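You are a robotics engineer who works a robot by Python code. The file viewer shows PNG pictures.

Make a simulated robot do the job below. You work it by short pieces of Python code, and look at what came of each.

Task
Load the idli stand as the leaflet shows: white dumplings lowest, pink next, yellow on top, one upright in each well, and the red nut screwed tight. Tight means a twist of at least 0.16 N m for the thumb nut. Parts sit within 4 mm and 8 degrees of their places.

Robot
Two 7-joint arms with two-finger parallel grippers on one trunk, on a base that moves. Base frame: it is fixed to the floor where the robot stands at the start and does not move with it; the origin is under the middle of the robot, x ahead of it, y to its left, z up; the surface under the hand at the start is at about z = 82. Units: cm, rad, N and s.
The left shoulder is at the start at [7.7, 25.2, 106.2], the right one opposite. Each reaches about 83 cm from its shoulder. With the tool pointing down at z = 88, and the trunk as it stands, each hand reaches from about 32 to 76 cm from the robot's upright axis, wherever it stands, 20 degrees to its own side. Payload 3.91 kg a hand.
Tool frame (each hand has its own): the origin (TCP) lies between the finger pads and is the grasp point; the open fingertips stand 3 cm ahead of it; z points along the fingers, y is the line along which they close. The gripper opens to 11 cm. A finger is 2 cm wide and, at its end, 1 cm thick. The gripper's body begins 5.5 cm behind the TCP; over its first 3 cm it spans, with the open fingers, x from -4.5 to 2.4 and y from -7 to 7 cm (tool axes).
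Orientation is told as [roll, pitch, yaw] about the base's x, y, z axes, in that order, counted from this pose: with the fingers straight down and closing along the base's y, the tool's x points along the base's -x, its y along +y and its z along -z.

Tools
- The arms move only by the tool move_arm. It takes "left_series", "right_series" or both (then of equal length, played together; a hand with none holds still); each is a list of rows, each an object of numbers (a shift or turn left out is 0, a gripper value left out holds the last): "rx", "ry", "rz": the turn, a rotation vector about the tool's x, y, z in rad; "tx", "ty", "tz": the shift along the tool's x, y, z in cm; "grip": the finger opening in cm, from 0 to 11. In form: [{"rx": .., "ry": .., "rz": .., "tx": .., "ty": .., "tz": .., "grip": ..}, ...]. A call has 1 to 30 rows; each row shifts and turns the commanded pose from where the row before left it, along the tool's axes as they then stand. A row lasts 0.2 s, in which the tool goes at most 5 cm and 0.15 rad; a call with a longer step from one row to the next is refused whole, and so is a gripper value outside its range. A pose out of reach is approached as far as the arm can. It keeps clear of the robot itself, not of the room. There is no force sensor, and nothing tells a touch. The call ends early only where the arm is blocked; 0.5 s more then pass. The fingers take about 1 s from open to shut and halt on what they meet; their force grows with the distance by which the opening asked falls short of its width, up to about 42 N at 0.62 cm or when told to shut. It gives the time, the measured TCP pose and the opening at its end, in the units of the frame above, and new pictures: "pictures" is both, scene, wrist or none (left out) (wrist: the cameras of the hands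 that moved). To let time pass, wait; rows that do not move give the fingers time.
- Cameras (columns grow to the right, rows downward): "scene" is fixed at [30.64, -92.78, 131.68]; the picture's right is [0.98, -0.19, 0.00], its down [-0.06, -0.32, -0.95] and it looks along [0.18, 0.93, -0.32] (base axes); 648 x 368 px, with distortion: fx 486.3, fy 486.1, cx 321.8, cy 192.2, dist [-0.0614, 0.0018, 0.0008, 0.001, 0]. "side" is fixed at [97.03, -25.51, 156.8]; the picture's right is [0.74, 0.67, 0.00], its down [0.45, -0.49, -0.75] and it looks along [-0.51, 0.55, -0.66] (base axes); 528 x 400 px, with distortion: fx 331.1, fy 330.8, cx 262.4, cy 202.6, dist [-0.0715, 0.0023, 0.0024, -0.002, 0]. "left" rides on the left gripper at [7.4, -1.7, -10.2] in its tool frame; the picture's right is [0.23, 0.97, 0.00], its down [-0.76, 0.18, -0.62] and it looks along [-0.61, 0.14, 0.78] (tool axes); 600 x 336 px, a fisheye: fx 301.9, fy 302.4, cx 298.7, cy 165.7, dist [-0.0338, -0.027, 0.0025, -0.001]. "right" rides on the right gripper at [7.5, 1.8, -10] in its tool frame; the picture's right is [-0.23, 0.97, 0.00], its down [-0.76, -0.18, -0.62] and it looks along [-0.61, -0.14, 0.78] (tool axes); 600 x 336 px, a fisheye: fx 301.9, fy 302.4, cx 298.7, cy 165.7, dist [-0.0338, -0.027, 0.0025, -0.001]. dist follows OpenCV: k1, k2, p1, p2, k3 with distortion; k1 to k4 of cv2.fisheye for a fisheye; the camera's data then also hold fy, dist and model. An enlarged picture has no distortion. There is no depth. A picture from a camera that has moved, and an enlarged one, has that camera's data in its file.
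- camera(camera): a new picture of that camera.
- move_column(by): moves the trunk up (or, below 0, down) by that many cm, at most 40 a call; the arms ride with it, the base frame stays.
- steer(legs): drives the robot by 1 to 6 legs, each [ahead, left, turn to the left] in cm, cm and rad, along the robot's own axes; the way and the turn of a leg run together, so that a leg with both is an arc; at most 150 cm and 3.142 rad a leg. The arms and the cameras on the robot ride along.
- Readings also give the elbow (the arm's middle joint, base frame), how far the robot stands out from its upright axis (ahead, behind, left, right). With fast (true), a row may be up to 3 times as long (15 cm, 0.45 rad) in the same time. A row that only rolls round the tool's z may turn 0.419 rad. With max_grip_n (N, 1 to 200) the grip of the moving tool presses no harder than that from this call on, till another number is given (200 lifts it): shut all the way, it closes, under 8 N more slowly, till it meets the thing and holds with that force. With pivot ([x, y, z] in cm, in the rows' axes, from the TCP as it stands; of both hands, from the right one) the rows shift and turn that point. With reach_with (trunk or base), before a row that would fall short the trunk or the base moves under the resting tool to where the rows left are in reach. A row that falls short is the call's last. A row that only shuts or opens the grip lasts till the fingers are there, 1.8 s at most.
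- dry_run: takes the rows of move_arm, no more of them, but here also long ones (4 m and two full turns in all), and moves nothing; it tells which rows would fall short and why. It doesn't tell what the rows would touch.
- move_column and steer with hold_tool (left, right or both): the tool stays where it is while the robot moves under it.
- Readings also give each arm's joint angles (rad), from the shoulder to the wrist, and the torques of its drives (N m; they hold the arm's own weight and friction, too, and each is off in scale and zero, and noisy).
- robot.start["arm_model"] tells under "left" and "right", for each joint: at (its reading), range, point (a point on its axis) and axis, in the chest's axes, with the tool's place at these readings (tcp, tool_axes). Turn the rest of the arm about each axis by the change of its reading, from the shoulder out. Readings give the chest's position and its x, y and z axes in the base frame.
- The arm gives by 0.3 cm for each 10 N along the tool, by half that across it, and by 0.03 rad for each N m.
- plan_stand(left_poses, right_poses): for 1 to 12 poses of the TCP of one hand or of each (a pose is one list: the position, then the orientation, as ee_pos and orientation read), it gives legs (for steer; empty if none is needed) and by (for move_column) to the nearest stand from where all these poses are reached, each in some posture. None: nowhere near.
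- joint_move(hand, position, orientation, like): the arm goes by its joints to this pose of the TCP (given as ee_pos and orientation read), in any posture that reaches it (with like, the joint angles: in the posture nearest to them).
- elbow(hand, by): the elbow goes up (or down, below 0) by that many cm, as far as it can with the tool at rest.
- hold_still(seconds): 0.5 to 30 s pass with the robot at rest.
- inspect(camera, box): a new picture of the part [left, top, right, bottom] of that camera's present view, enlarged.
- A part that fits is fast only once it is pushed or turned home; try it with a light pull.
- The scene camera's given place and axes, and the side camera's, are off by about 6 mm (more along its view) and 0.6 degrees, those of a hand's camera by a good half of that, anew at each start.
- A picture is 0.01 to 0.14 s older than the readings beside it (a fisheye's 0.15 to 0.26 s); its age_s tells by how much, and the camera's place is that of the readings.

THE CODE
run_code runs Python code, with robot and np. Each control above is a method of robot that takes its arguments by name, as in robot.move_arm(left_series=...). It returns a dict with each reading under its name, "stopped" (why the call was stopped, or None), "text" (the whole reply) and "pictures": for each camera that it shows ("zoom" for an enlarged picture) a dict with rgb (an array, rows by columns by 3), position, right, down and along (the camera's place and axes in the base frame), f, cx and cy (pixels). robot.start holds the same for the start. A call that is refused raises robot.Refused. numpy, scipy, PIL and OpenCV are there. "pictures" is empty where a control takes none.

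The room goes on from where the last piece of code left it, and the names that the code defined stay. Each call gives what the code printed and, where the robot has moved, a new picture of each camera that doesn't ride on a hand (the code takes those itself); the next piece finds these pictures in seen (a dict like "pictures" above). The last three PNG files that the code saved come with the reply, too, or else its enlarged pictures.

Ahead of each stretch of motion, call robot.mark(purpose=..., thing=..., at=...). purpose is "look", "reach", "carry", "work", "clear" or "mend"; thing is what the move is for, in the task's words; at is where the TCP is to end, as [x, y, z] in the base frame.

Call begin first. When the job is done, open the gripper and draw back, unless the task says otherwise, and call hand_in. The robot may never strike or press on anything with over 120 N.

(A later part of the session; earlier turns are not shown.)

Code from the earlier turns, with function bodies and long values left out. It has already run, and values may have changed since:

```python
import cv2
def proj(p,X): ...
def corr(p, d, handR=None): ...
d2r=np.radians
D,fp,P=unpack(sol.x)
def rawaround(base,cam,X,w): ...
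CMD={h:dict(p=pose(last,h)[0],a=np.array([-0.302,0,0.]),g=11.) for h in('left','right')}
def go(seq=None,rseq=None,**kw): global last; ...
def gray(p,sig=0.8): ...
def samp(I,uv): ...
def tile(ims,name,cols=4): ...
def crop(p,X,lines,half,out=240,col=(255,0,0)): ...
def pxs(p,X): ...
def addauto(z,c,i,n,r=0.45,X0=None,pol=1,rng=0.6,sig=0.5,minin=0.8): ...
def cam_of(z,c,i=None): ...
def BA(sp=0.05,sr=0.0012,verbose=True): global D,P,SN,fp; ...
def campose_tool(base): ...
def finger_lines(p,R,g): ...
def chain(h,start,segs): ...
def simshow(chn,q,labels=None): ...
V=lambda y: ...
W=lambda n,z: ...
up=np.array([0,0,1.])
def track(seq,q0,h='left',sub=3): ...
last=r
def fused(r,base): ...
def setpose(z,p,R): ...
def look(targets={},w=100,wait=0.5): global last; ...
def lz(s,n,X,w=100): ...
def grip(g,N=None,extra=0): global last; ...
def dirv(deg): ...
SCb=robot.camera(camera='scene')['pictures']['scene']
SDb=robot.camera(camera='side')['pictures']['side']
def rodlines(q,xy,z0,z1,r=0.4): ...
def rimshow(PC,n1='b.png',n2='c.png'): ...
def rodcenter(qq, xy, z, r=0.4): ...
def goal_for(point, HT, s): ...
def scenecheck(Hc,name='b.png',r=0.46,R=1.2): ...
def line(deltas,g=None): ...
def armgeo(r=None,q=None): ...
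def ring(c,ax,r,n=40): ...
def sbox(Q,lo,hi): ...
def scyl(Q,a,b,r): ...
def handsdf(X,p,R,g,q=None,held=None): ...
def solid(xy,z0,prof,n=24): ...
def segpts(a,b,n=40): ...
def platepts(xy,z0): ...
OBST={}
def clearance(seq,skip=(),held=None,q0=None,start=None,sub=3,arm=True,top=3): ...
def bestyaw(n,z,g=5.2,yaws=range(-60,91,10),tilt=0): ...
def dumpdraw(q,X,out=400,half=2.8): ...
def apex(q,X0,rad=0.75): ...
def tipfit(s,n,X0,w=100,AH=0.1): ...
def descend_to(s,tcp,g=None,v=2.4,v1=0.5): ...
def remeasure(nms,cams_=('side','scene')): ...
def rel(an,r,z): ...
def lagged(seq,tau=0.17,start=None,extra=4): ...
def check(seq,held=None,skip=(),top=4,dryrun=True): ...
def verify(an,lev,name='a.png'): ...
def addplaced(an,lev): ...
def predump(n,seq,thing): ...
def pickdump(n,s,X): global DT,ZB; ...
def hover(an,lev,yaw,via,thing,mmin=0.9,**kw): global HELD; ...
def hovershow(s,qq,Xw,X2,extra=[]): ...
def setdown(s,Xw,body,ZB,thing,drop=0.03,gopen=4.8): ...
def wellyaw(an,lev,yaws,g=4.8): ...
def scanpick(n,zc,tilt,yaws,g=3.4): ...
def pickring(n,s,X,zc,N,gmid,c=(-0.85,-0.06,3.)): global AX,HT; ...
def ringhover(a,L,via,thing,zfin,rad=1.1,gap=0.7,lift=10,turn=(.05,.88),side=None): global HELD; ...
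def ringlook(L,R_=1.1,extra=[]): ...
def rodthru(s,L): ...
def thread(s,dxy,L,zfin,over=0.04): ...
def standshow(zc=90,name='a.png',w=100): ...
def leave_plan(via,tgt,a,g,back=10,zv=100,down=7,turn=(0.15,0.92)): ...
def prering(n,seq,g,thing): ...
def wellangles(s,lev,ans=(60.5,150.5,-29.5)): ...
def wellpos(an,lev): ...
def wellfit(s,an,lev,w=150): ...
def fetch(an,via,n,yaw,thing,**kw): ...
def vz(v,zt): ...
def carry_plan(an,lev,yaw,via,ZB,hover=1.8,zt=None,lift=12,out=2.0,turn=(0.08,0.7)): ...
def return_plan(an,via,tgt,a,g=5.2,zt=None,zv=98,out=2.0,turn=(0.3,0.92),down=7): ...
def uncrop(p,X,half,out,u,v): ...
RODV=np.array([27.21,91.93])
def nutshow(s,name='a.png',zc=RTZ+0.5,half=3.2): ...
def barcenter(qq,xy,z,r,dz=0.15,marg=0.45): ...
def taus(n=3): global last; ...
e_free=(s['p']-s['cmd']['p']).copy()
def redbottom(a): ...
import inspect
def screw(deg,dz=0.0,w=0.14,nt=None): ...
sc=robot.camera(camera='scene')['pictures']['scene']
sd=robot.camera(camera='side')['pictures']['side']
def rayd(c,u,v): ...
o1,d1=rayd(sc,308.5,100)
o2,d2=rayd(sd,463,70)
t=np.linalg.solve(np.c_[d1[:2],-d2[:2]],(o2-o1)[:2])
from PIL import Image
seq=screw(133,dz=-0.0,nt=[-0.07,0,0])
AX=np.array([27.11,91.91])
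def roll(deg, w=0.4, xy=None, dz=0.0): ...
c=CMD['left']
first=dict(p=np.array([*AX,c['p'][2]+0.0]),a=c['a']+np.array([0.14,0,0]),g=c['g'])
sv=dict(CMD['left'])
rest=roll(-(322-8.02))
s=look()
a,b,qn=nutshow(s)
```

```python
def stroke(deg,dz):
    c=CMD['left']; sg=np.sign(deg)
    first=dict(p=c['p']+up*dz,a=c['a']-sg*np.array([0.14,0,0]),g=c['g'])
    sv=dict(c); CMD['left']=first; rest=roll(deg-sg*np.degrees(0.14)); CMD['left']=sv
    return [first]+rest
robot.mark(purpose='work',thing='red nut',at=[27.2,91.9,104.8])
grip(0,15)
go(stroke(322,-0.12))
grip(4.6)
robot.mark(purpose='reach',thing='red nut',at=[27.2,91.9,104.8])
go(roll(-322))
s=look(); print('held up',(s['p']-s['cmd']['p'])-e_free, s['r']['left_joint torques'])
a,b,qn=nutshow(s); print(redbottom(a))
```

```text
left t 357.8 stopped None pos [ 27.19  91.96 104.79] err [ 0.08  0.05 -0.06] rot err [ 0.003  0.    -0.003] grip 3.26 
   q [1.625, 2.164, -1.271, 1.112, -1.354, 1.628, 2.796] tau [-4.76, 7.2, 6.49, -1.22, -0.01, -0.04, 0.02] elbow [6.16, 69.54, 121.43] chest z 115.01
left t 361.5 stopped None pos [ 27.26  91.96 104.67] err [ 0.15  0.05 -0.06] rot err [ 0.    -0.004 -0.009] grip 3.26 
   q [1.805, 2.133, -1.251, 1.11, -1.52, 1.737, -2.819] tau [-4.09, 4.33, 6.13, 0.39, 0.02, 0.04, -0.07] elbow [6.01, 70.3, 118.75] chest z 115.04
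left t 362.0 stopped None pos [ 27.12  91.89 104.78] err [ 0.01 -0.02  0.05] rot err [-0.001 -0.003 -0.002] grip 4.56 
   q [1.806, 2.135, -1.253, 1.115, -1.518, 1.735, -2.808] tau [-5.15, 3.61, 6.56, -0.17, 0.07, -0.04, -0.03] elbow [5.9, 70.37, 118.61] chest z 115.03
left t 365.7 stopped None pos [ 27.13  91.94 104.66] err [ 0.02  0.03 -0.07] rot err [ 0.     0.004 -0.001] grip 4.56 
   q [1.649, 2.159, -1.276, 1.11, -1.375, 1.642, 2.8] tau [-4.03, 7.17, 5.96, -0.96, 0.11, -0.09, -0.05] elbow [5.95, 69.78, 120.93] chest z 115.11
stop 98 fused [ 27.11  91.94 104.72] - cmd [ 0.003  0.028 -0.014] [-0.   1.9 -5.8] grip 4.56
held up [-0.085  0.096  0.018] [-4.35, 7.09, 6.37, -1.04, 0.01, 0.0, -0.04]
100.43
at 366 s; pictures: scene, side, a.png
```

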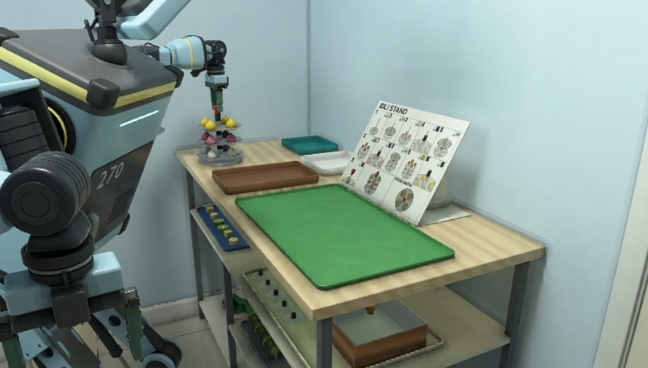

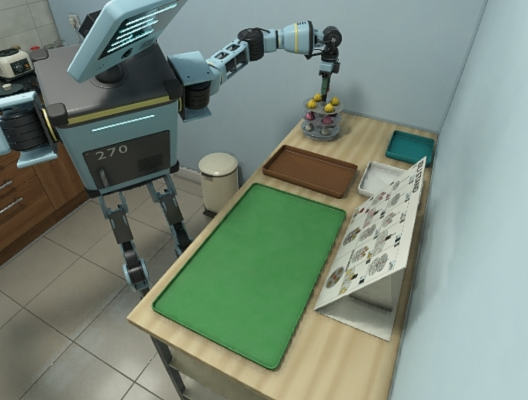

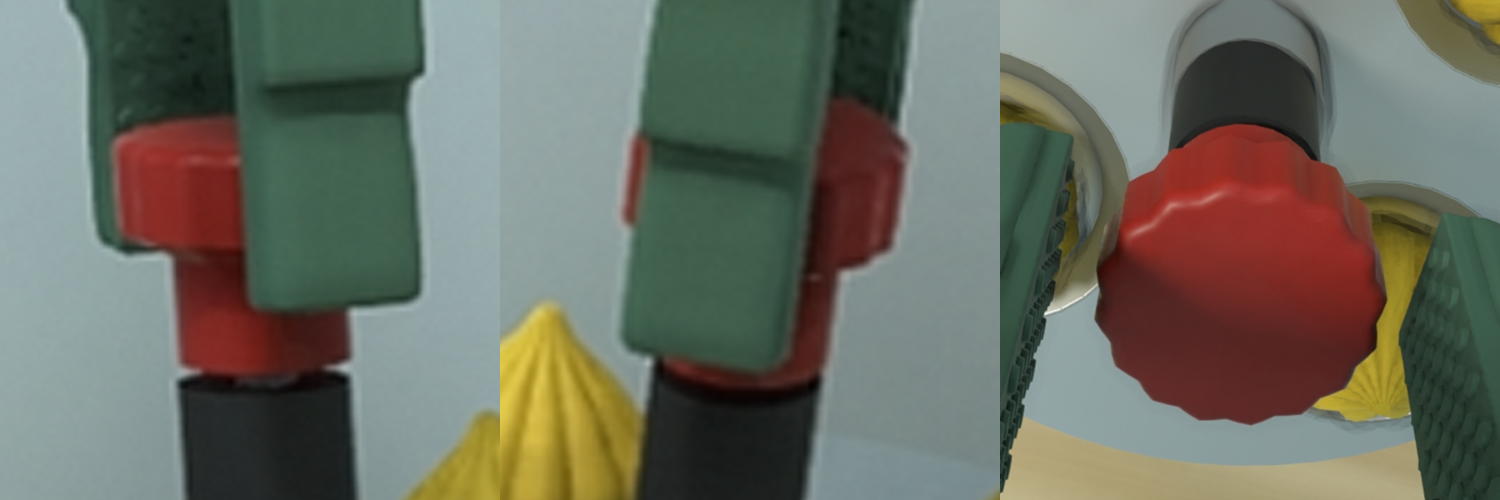

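```python
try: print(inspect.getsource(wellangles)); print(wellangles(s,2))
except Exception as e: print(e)
robot.mark(purpose='work',thing='red nut',at=[27.2,91.9,104.6])
grip(0,15)
go(stroke(322,-0.12))
grip(4.6)
robot.mark(purpose='reach',thing='red nut',at=[27.2,91.9,104.6])
go(roll(-322))
s=look(); print('held up',(s['p']-s['cmd']['p'])-e_free, s['r']['left_joint torques'])
a,b,qn=nutshow(s); print(redbottom(a))
```

```text
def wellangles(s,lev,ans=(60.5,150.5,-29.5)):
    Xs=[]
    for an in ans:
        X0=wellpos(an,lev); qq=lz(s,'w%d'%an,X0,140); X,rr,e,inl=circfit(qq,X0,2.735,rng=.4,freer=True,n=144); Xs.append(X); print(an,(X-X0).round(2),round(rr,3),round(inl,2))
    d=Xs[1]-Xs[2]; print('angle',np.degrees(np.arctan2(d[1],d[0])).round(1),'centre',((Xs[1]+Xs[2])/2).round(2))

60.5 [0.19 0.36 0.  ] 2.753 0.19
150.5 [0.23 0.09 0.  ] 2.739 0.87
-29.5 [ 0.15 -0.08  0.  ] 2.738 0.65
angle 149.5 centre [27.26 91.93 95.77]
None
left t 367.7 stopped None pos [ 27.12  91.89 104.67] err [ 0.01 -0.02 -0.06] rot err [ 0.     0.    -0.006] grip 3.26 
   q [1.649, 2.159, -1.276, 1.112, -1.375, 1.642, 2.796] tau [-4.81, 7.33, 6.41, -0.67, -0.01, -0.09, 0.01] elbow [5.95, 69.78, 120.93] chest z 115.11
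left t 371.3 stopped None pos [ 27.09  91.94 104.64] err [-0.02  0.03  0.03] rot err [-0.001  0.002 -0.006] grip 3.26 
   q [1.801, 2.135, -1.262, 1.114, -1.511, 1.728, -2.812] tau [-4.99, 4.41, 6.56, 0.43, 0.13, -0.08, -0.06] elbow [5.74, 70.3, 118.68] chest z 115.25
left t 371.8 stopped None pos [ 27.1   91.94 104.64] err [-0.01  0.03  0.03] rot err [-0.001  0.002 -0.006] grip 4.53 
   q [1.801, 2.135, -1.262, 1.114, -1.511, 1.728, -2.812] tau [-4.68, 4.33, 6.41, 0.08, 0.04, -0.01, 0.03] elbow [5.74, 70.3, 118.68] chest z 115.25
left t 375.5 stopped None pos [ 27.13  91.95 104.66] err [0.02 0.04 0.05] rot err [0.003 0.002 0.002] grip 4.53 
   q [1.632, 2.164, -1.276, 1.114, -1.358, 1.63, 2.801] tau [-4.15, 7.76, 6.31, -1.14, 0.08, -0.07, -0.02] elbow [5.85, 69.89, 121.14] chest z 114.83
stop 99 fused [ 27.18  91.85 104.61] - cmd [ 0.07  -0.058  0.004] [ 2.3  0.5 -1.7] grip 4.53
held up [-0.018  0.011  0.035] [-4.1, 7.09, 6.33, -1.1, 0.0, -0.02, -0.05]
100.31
at 376 s; pictures: scene, side, a.png
```

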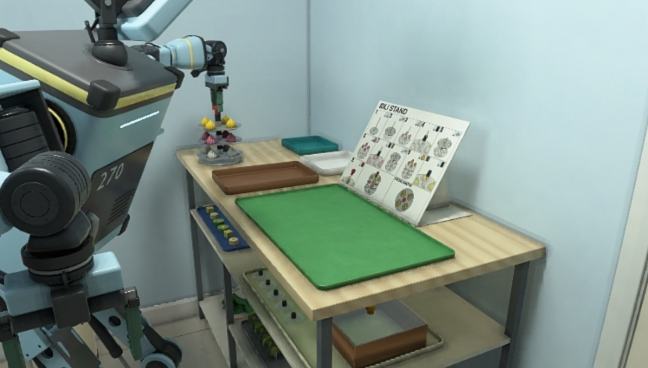

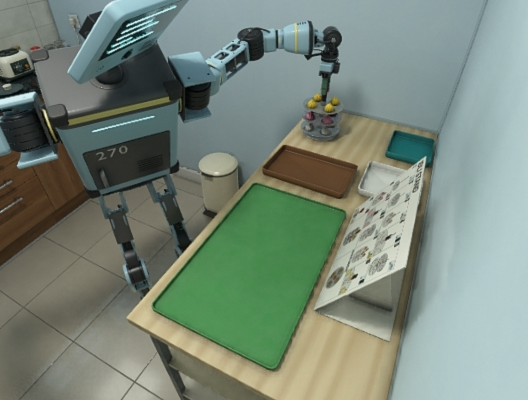

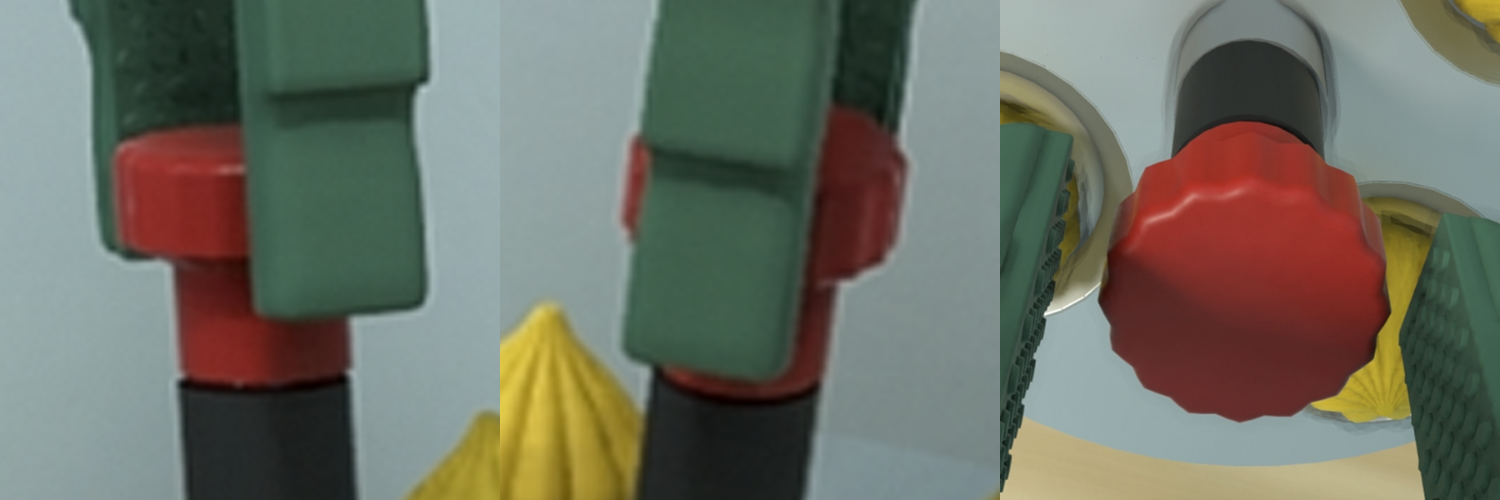

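```python
def gapprof(n=4,show=True):
    X=np.array([*RODV,100.3]); P=[]; zs=np.arange(99.9,100.7,.01)
    for i in range(n):
        z=rawaround(SCb,'scene',X,100); a=corr(z,D['scene'])
        X0=np.array([*RODV,0.]); d=X0-a['position']; d[2]=0; d/=np.linalg.norm(d); t=np.array([d[1],-d[0],0]); I=a['rgb'].astype(float)
        P.append([np.mean([samp(I[...,ch],proj(a,X0+t*(k+.1)-d*np.sqrt(1.08**2-k*k)+zs[:,None]*up)) for k in np.linspace(-.7,.7,15)],0) for ch in range(3)])
    P=np.mean(P,0)
    if show:
        for j in range(0,len(zs),3): print(round(zs[j],2),P[:,j].round(0))
    return zs,P,a
zs,P,a=gapprof()
X=np.array([*RODV,100.3]); z=rawaround(SDb,'side',X,88); b=corr(z,D['side'])
tile([crop(c,X,[],1.6*pxs(c,X),600) for c in(a,b)],'a.png',2)
```

```text
99.9 [32. 36. 35.]
99.93 [32. 36. 35.]
99.96 [32. 35. 34.]
99.99 [31. 35. 34.]
100.02 [31. 35. 34.]
100.05 [32. 35. 34.]
100.08 [34. 36. 35.]
100.11 [33. 34. 33.]
100.14 [30. 29. 28.]
100.17 [25. 19. 19.]
100.2 [21. 10.  9.]
100.23 [26.  8.  7.]
100.26 [36. 10.  8.]
100.29 [54. 19. 17.]
100.32 [73. 29. 26.]
100.35 [87. 35. 31.]
100.38 [97. 38. 34.]
100.41 [99. 37. 32.]
100.44 [100.  35.  30.]
100.47 [100.  35.  29.]
100.5 [100.  34.  29.]
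100.53 [99. 34. 29.]
100.56 [99. 34. 29.]
100.59 [99. 34. 28.]
100.62 [99. 33. 28.]
100.65 [98. 33. 28.]
100.68 [98. 33. 27.]
at 376 s; pictures: a.png
```

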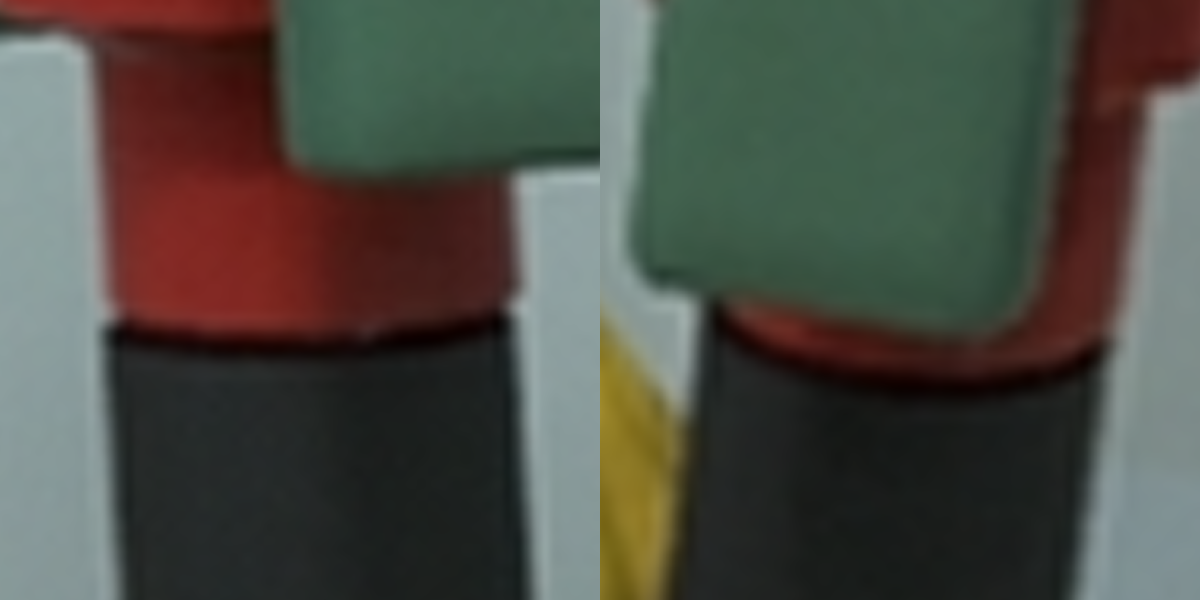

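```python
def standsig():
    # centroids of the yellow and pink dumplings in the enlarged side view
    X=np.array([*RODV,92.]); z=rawaround(SDb,'side',X,88); b=corr(z,D['side']); I=b['rgb'].astype(float); out=[]
    Xw=wellpos(-29.5,2)+up*1.2; c=np.ravel(proj(b,Xw)); r=3.0*pxs(b,Xw)
    yy,xx=np.mgrid[:I.shape[0],:I.shape[1]]; m=((xx-c[0])**2+(yy-c[1])**2<r*r)&(I[...,0]-I[...,2]>55)&(I[...,1]-I[...,2]>40)
    return np.array([xx[m].mean(),yy[m].mean()])/pxs(b,Xw)
sig0=standsig(); print(sig0, standsig()-sig0)
robot.mark(purpose='work',thing='red nut',at=[27.2,91.9,104.5])
grip(0,12)
go(stroke(150,-0.25))
print('moved',standsig()-sig0)
import io,contextlib
def step(rad):
    global last
    c=CMD['left']; sq=[dict(p=c['p'].copy(),a=c['a']-np.array([rad,0,0]),g=c['g'])]
    with contextlib.redirect_stdout(io.StringIO()): r=go(sq)
    return r
for i in range(14):
    r=step(0.21); t7=r['left_joint torques'][6]; mv=standsig()-sig0; q7=r['left_joint angles'][6] if 'left_joint angles' in r else None
    print(i,round(np.degrees(CMD['left']['a'][0]),1),q7,t7,mv.round(2),r['left_grip_width'])
    if abs(t7)>0.13 or np.linalg.norm(mv)>0.15: break
s=look(); print('held up',(s['p']-s['cmd']['p'])-e_free, s['r']['left_joint torques'])
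a,b,qn=nutshow(s); print(redbottom(a))
```

```text
[22.018 12.229] [-0.001  0.   ]
left t 377.3 stopped None pos [ 27.13  91.95 104.66] err [0.02 0.04 0.05] rot err [ 0.001  0.    -0.002] grip 3.3 
   q [1.632, 2.164, -1.274, 1.114, -1.358, 1.63, 2.798] tau [-4.59, 7.28, 6.29, -1.0, 0.02, -0.01, -0.02] elbow [5.85, 69.89, 121.14] chest z 114.83
left t 379.5 stopped None pos [ 27.07  91.92 104.59] err [-0.04  0.01  0.23] rot err [-0.002 -0.001 -0.005] grip 3.3 
   q [1.749, 2.143, -1.267, 1.108, -1.461, 1.696, 0.185] tau [-5.16, 4.98, 5.33, -0.46, -0.15, -0.43, -0.02] elbow [6.07, 69.92, 119.65] chest z 115.05
moved [-0.009  0.029]
0 39.0 -0.024 -0.04 [-0.    0.02] 3.3
1 26.9 -0.234 -0.02 [ 0.01 -0.01] 3.3
2 14.9 -0.449 -0.07 [ 0.02 -0.03] 3.3
3 2.9 -0.651 -0.07 [ 0.02 -0.03] 3.3
4 -9.2 -0.862 -0.05 [ 0.02 -0.04] 3.3
5 -21.2 -1.075 -0.06 [ 0.02 -0.03] 3.3
6 -33.2 -1.276 -0.02 [ 0.02 -0.03] 3.3
7 -45.3 -1.487 -0.03 [ 0.02 -0.04] 3.3
8 -57.3 -1.695 -0.01 [ 0.02 -0.04] 3.3
9 -69.3 -1.906 -0.04 [ 0.02 -0.03] 3.3
10 -81.4 -2.115 -0.05 [ 0.02 -0.03] 3.3
11 -93.4 -2.33 -0.08 [-0.  0.] 3.3
12 -105.4 -2.536 -0.03 [-0.02  0.04] 3.3
13 -117.4 -2.747 -0.07 [-0.02  0.04] 3.3
stop 100 fused [ 27.26  91.92 104.44] - cmd [0.152 0.008 0.083] [ 2.  -1.1 -2.3] grip 3.3
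held up [0.064 0.077 0.115] [-4.46, 4.19, 5.54, 0.38, 0.07, 0.08, -0.03]
100.215
at 388 s; pictures: scene, side, a.png
```

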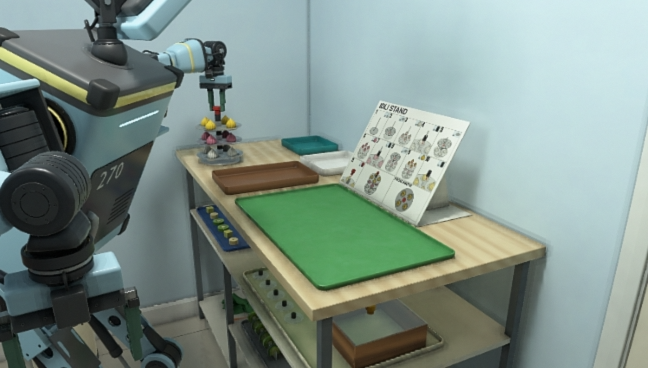

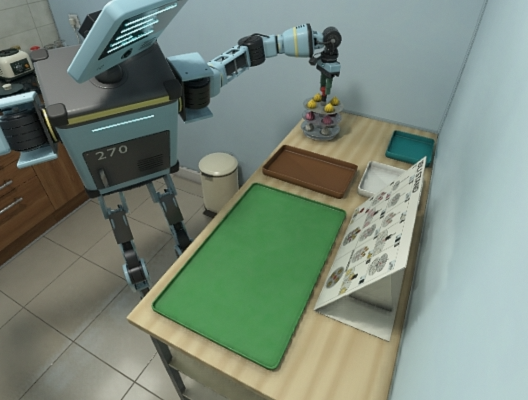

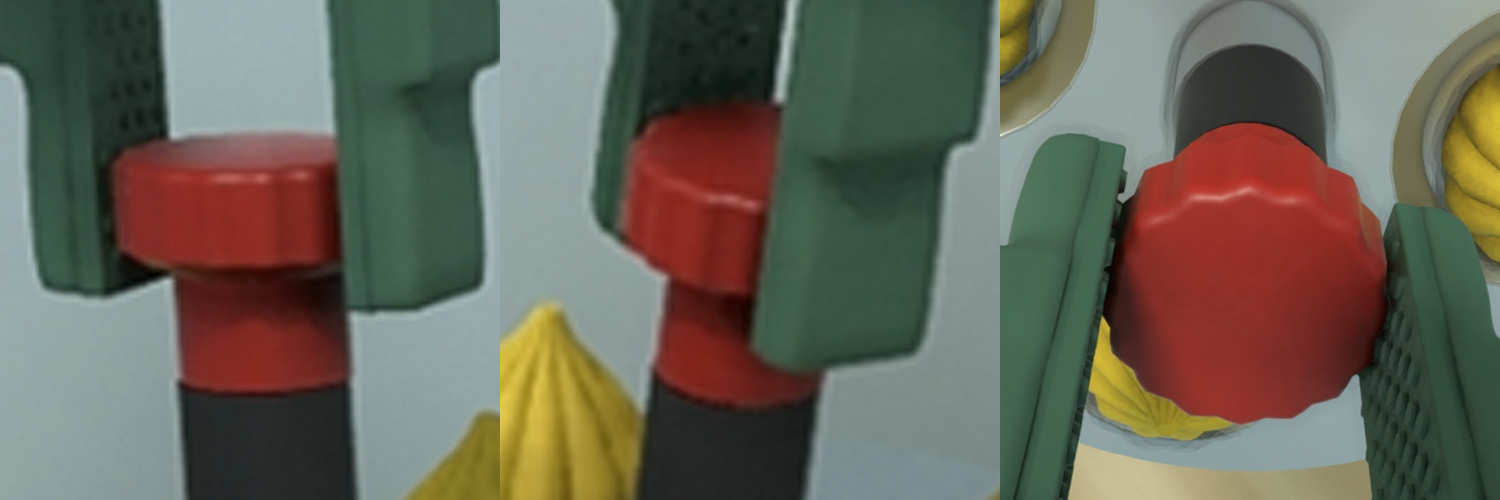

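```python
grip(4.6)
robot.mark(purpose='reach',thing='red nut',at=[27.2,91.9,104.4])
go(roll(-180))
t_free=[last['left_joint torques'][6]]
robot.mark(purpose='work',thing='red nut',at=[27.2,91.9,104.3])
r=grip(0,12); t_free.append(r['left_joint torques'][6])
c=CMD['left']; r=go([dict(p=c['p']-up*0.15,a=c['a']-np.array([0.14,0,0]),g=c['g'])])
t7=r['left_joint torques'][6]; mv=standsig()-sig0; print(t7,mv.round(2))
i=0
while abs(t7)<=0.13 and np.linalg.norm(mv)<=0.15 and i<12:
    r=step(0.21); t7=r['left_joint torques'][6]; mv=standsig()-sig0; i+=1
    print(i,round(np.degrees(CMD['left']['a'][0]),1),r['left_joint angles'][6],t7,mv.round(2),r['left_grip_width'])
s=look(); print('held up',(s['p']-s['cmd']['p'])-e_free, s['r']['left_joint torques'])
a,b,qn=nutshow(s); print(redbottom(a))
```

```text
left t 388.3 stopped None pos [ 27.22  92.   104.31] err [ 0.11  0.09 -0.05] rot err [ 0.002 -0.001 -0.004] grip 4.61 
   q [1.799, 2.138, -1.267, 1.119, -1.508, 1.719, -2.747] tau [-4.16, 4.48, 6.12, -0.06, 0.1, -0.13, 0.01] elbow [5.89, 70.07, 118.57] chest z 115.01
left t 390.6 stopped None pos [ 27.32  91.91 104.36] err [0.21 0.   0.  ] rot err [0.    0.002 0.003] grip 4.61 
   q [1.754, 2.143, -1.274, 1.114, -1.466, 1.691, 0.398] tau [-4.77, 5.5, 6.55, 0.0, 0.04, -0.16, 0.01] elbow [5.78, 70.3, 119.36] chest z 115.0
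left t 391.9 stopped None pos [ 27.3   91.92 104.41] err [0.19 0.01 0.05] rot err [ 0.004  0.001 -0.002] grip 3.28 
   q [1.751, 2.143, -1.271, 1.114, -1.464, 1.693, 0.391] tau [-4.55, 5.23, 6.45, -0.3, 0.04, -0.1, 0.0] elbow [5.78, 70.3, 119.36] chest z 115.0
left t 392.5 stopped None pos [ 27.3   91.91 104.41] err [0.19 0.   0.2 ] rot err [ 0.004  0.001 -0.002] grip 3.28 
   q [1.749, 2.145, -1.272, 1.114, -1.463, 1.689, 0.251] tau [-5.12, 4.86, 5.25, 0.41, 0.18, 0.06, -0.04] elbow [5.75, 70.13, 119.5] chest z 115.0
-0.04 [-0.02  0.04]
1 42.5 0.044 -0.02 [-0.01  0.03] 3.28
2 30.5 -0.162 -0.02 [0.01 0.01] 3.28
3 18.4 -0.379 -0.07 [ 0.02 -0.02] 3.28
4 6.4 -0.586 -0.03 [ 0.02 -0.03] 3.28
5 -5.6 -0.794 -0.01 [ 0.02 -0.03] 3.28
6 -17.7 -1.0 -0.07 [ 0.02 -0.04] 3.28
7 -29.7 -1.216 -0.05 [ 0.02 -0.04] 3.28
8 -41.7 -1.421 -0.04 [ 0.02 -0.03] 3.28
9 -53.8 -1.635 -0.02 [ 0.02 -0.03] 3.28
10 -65.8 -1.841 -0.06 [ 0.02 -0.02] 3.28
11 -77.8 -2.058 -0.06 [ 0.01 -0.01] 3.28
12 -89.9 -2.269 -0.14 [-0.01  0.02] 3.28
stop 101 fused [ 27.19  91.82 104.32] - cmd [ 0.077 -0.094  0.107] [-6.2 -1.8 -3.1] grip 3.28
held up [-0.01  -0.025  0.139] [-4.67, 3.68, 5.92, -0.21, -0.33, -0.48, -0.07]
100.175
at 400 s; pictures: scene, side, a.png
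```

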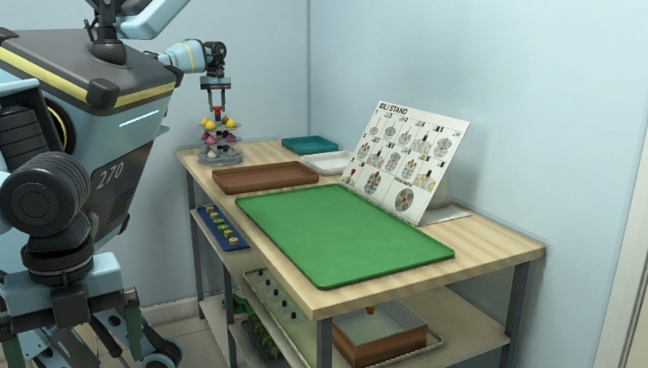

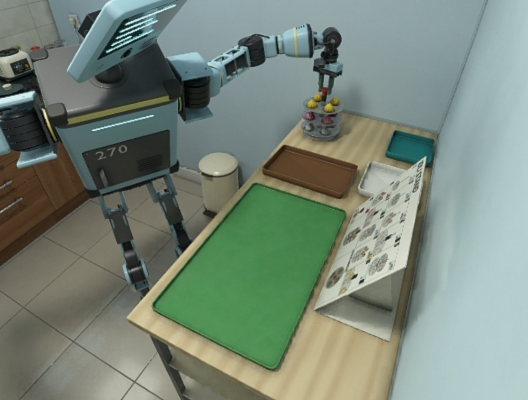

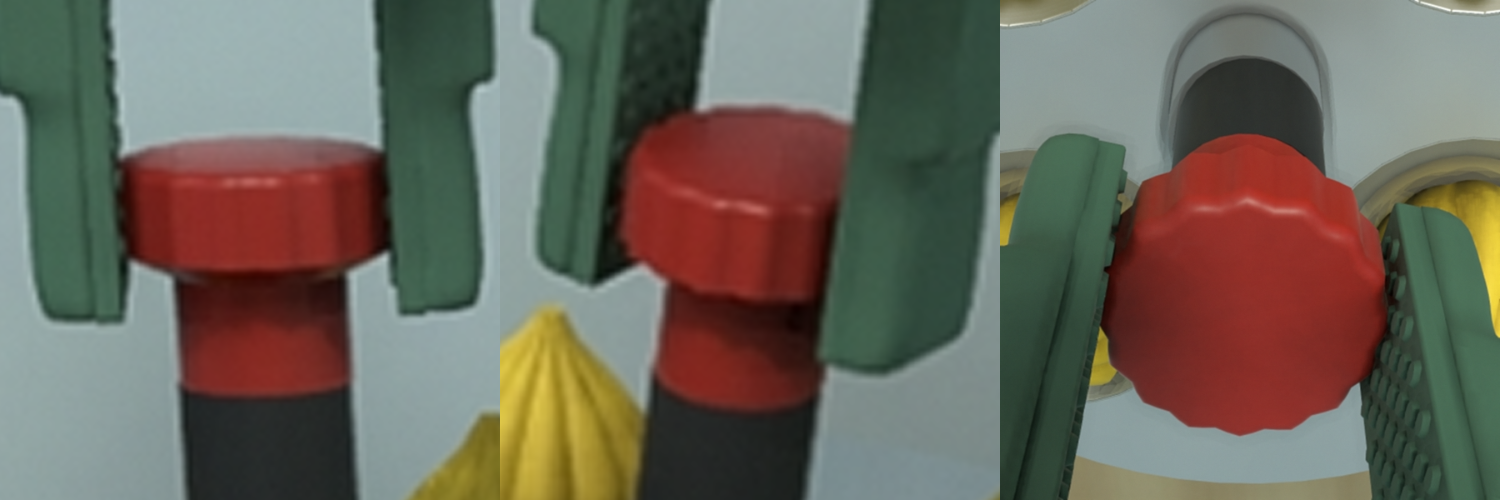

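```python
r=step(0.18); print(r['left_joint angles'][6], r['left_joint torques'], (standsig()-sig0).round(2))
s=look(); print('held up',(s['p']-s['cmd']['p'])-e_free, s['r']['left_joint torques'])
a,b,qn=nutshow(s); print(redbottom(a))
print([k for k in robot.camera(camera='left').keys()])
```

```text
-2.443 [-5.04, 3.63, 5.97, -0.5, -0.23, -0.47, -0.09] [-0.04  0.06]
stop 102 fused [ 27.19  91.87 104.35] - cmd [ 0.081 -0.037  0.139] [-4.3 -2.8 -1.2] grip 3.28
held up [-0.007  0.032  0.17 ] [-4.51, 3.68, 5.96, -0.31, -0.31, -0.46, -0.09]
100.175
['stopped', 'text', 'taken', 'pictures']
at 401 s; pictures: scene, side, a.png
```

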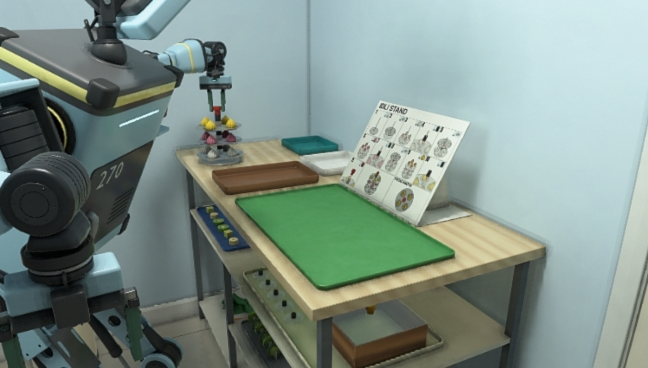

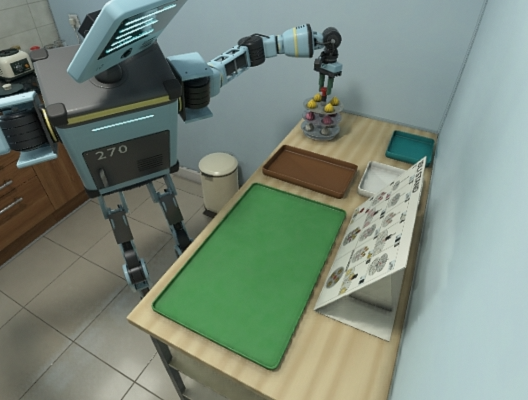

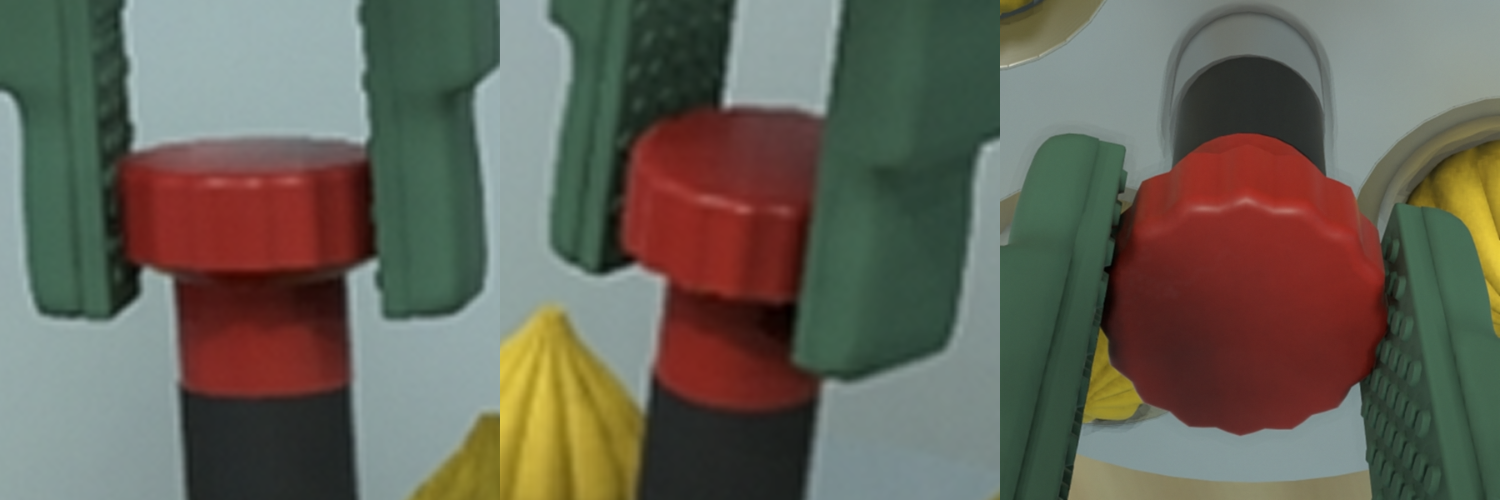

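```python
for i in range(2):
    r=step(0.2); print(r['left_joint angles'][6], r['left_joint torques'], (standsig()-sig0).round(2))
    if abs(r['left_joint torques'][6])>0.25 or np.linalg.norm(standsig()-sig0)>0.2: break
s=look(); print('held up',(s['p']-s['cmd']['p'])-e_free, s['r']['left_joint torques'])
a,b,qn=nutshow(s); print(redbottom(a))
```

```text
-2.649 [-4.06, 2.99, 5.62, 0.68, -0.02, -0.36, 0.01] [-0.04  0.08]
-2.841 [-4.97, 3.31, 5.75, 0.62, -0.02, 0.04, -0.21] [-0.04  0.08]
stop 103 fused [ 27.24  91.81 104.33] - cmd [ 0.126 -0.095  0.12 ] [-2.8  4.7  2.1] grip 3.26
held up [ 0.038 -0.027  0.152] [-4.67, 3.46, 5.64, 0.19, 0.09, 0.02, -0.08]
100.17
at 402 s; pictures: scene, side, a.png
```

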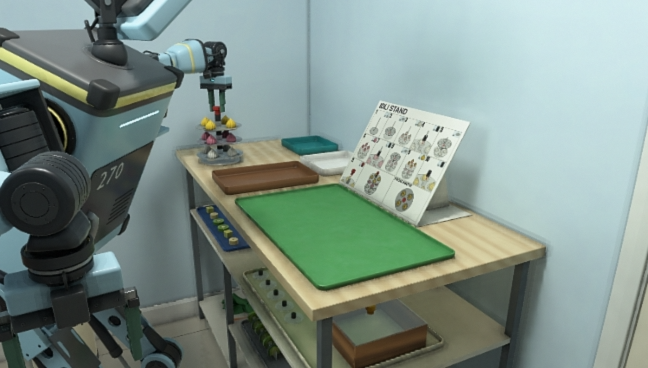

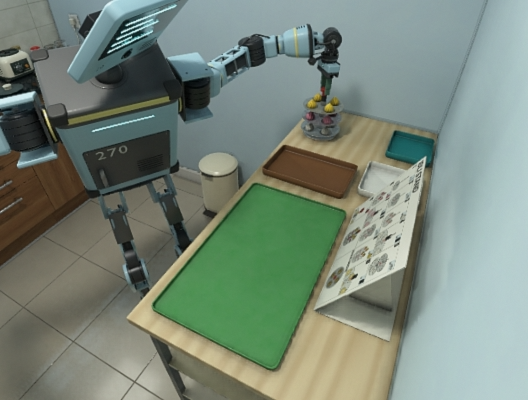

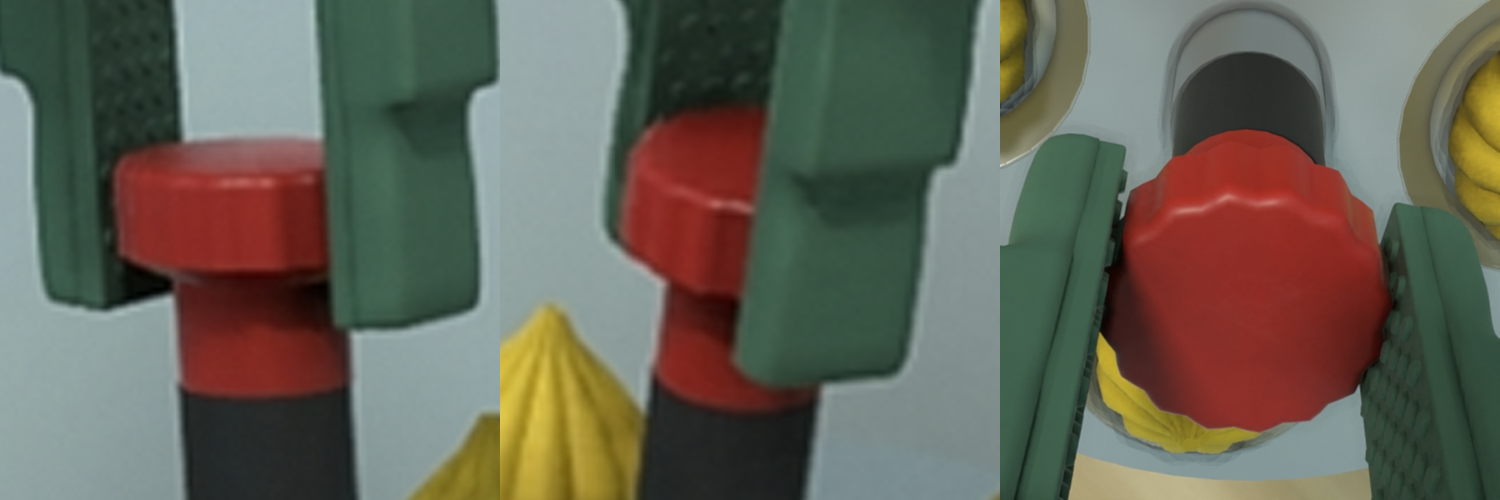

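```python
grip(4.6)
robot.mark(purpose='reach',thing='red nut',at=[27.2,91.9,104.2])
r=go(roll(-90)); t_free.append(r['left_joint torques'][6])
robot.mark(purpose='work',thing='red nut',at=[27.2,91.9,104.2])
r=grip(0,32); t_free.append(r['left_joint torques'][6])
q0=robot.camera(camera='left')['pictures']['left']
c=CMD['left']; r=go([dict(p=c['p']-up*0.35,a=c['a']-np.array([0.07,0,0]),g=c['g'])])
t7=r['left_joint torques'][6]; mv=standsig()-sig0; print(t7,mv.round(2),t_free)
s=look(); print('held up',(s['p']-s['cmd']['p'])-e_free, s['r']['left_joint torques'])
a,b,qn=nutshow(s); print(redbottom(a)); qn_a=qn
```

```text
left t 402.9 stopped None pos [ 27.33  91.89 104.14] err [ 0.22 -0.02 -0.07] rot err [-0.002  0.006  0.002] grip 4.57 
   q [1.805, 2.133, -1.271, 1.112, -1.511, 1.726, -2.841] tau [-4.33, 4.53, 6.68, 0.14, 0.03, -0.02, -0.02] elbow [5.84, 70.13, 118.26] chest z 115.01
left t 404.5 stopped None pos [ 27.35  91.92 104.16] err [ 0.24  0.01 -0.05] rot err [-0.003  0.006  0.003] grip 4.57 
   q [1.785, 2.135, -1.276, 1.112, -1.496, 1.712, -1.271] tau [-4.95, 4.98, 6.4, 0.1, 0.1, -0.1, 0.0] elbow [6.07, 70.1, 118.81] chest z 115.19
left t 405.3 stopped None pos [ 27.3   91.9  104.16] err [ 0.19 -0.01 -0.05] rot err [-0.008  0.001 -0.001] grip 3.23 
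   q [1.789, 2.136, -1.278, 1.112, -1.492, 1.712, -1.276] tau [-5.14, 4.2, 6.38, 0.39, -0.01, -0.19, 0.13] elbow [6.07, 70.1, 118.81] chest z 115.19
left t 405.9 stopped None pos [ 27.3   91.89 104.16] err [ 0.19 -0.02  0.3 ] rot err [-0.006 -0.001  0.008] grip 3.2 
   q [1.787, 2.136, -1.278, 1.11, -1.491, 1.709, -1.339] tau [-5.22, 3.19, 4.38, 0.3, 0.19, 0.42, -0.27] elbow [6.07, 70.1, 118.81] chest z 115.2
-0.27 [-0.01 -0.02] [0.01, 0.0, 0.0, 0.13]
stop 104 fused [ 27.28  91.89 104.21] - cmd [ 0.173 -0.021  0.353] [-4.2 -0.4  4.4] grip 3.2
held up [0.085 0.048 0.384] [-4.43, 3.71, 4.34, 0.69, 0.14, 0.18, -0.22]
100.15
at 406 s; pictures: scene, side, a.png
```

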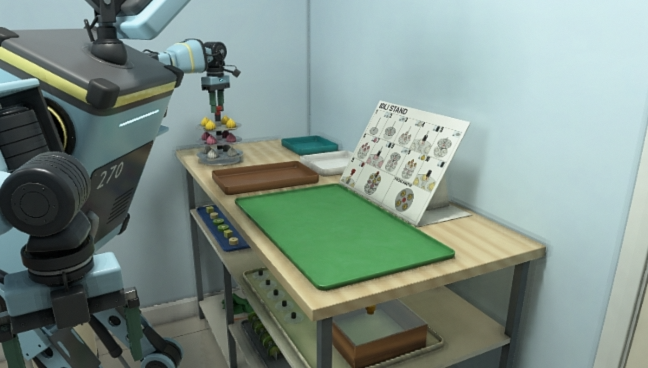

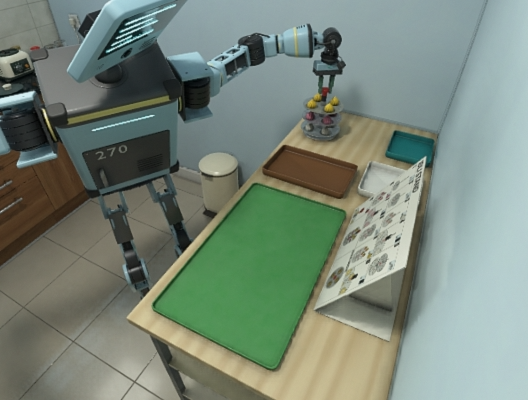

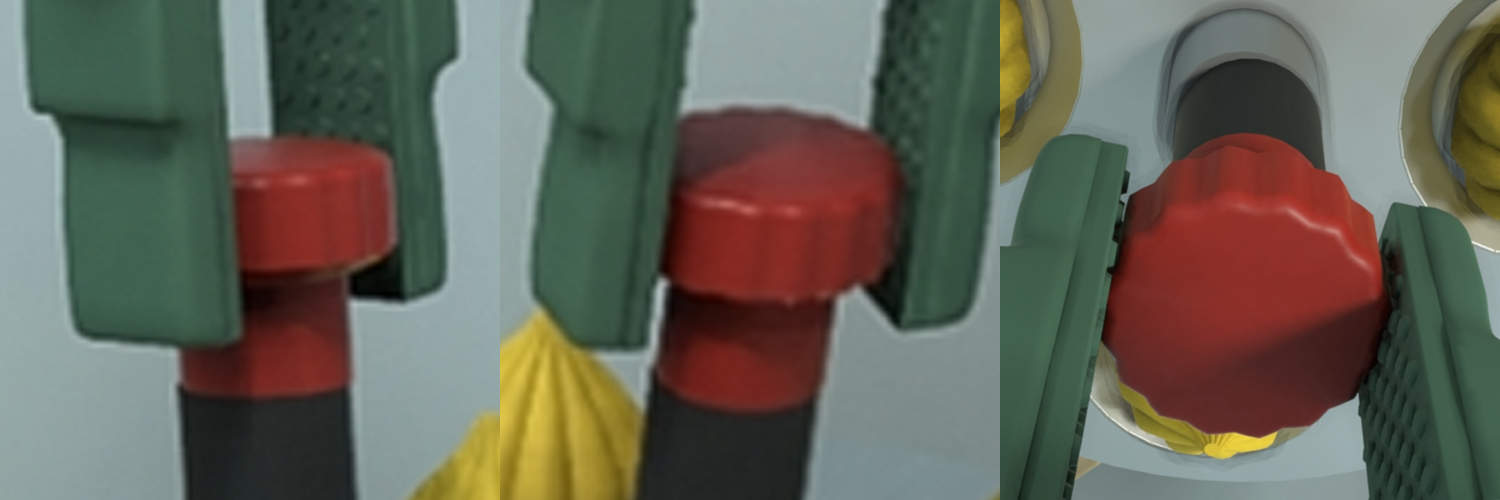

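```python
r=step(0.10); print(r['left_joint angles'][6], r['left_joint torques'], (standsig()-sig0).round(2))
s=look(); print('held up',(s['p']-s['cmd']['p'])-e_free, s['r']['left_joint torques'])
a,b,qn=nutshow(s); print(redbottom(a)); qn_b=qn
tile([cv2.resize(x['rgb'],(700,700)) for x in (qn_a,qn_b)],'b.png',2)
```

```text
-1.435 [-5.18, 2.95, 3.79, 0.53, 0.25, 0.36, -0.3] [-0.01 -0.02]
stop 105 fused [ 27.21  91.9  104.2 ] - cmd [ 0.097 -0.006  0.336] [-1.7  1.3  6.7] grip 3.2
held up [0.01  0.063 0.367] [-4.22, 4.01, 4.32, 0.67, 0.2, 0.15, -0.22]
100.155
at 407 s; pictures: scene, side, a.png, b.png
```

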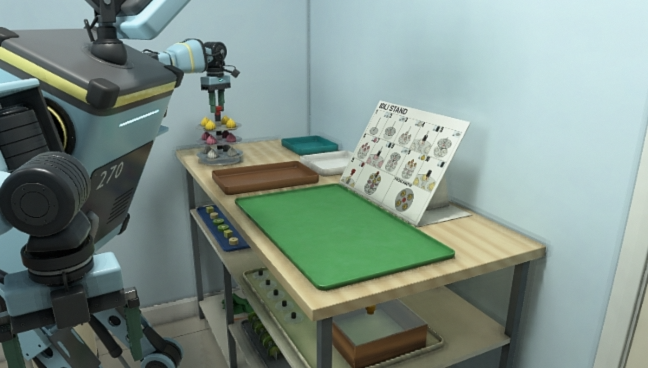

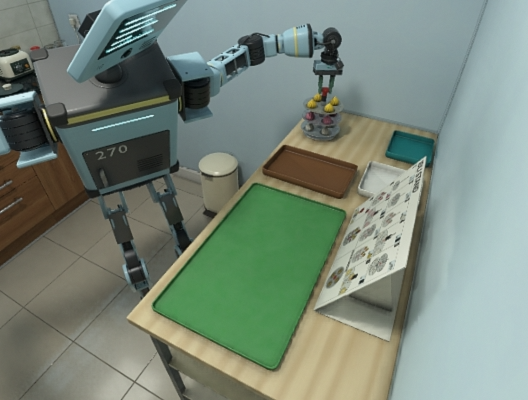

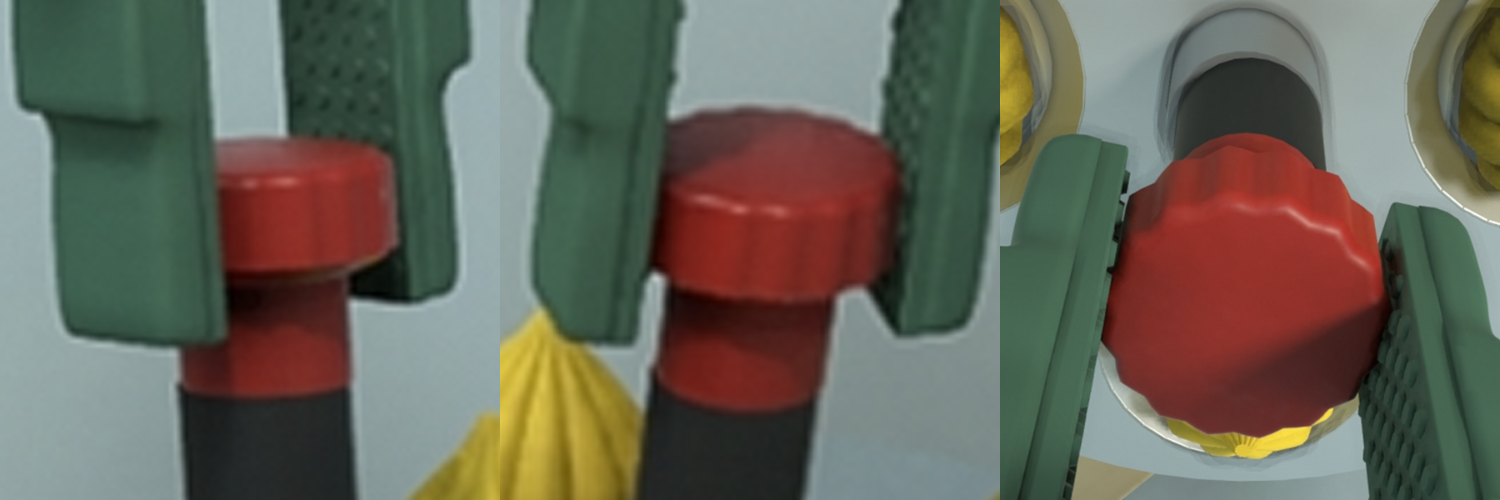

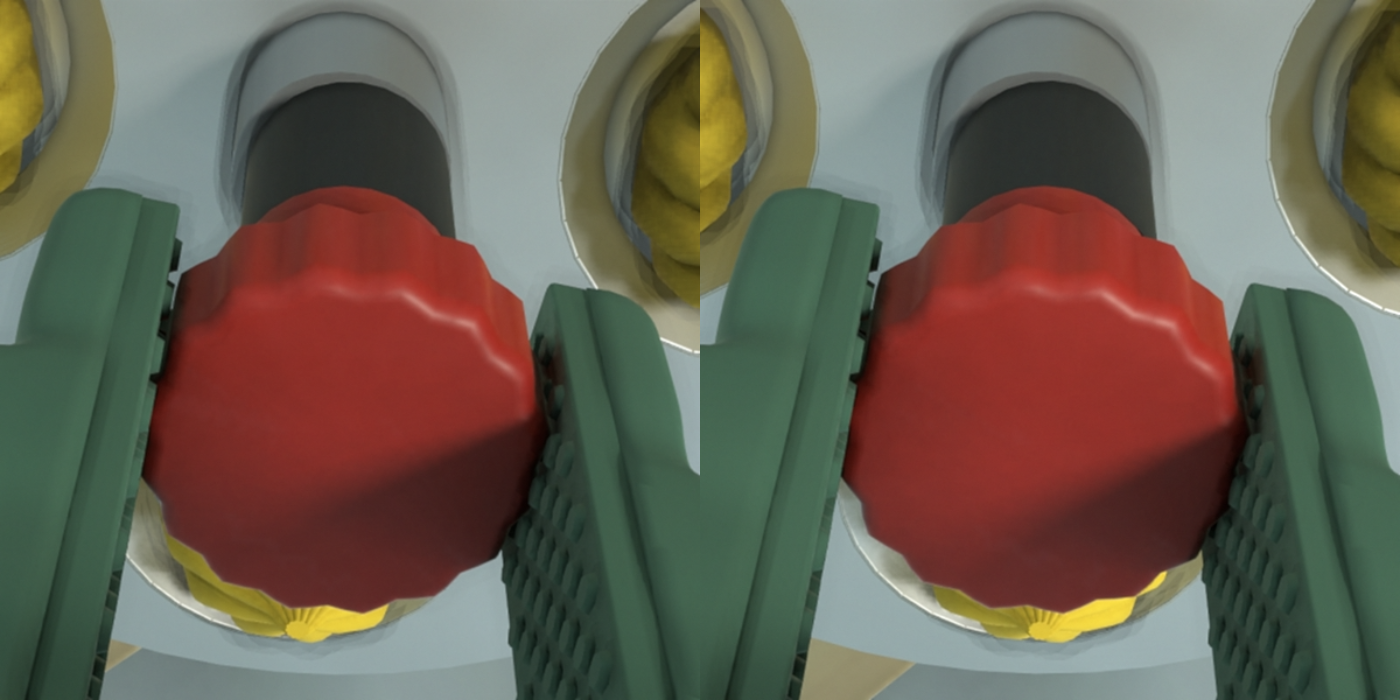

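```python
for i in range(2):
    r=step(0.13); mv=standsig()-sig0; print(r['left_joint angles'][6], r['left_joint torques'], mv.round(2))
    if abs(r['left_joint torques'][6])>0.40 or np.linalg.norm(mv)>0.2: break
s=look(); print('held up',(s['p']-s['cmd']['p'])-e_free, s['r']['left_joint torques'])
a,b,qn=nutshow(s); print(redbottom(a)); qn_c=qn
tile([cv2.resize(x['rgb'],(700,700)) for x in (qn_b,qn_c)],'b.png',2)
```

```text
-1.562 [-4.74, 3.62, 4.46, 0.38, 0.19, 0.05, -0.39] [-0.   -0.01]
-1.689 [-5.17, 3.96, 4.61, 0.69, 0.2, 0.07, -0.41] [-0.01 -0.01]
stop 106 fused [ 27.25  91.85 104.18] - cmd [ 0.138 -0.058  0.324] [-1.3  2.  11.5] grip 3.2
held up [0.051 0.011 0.355] [-4.79, 3.72, 4.68, 0.43, 0.16, 0.17, -0.37]
100.17
at 409 s; pictures: scene, side, a.png, b.png
```

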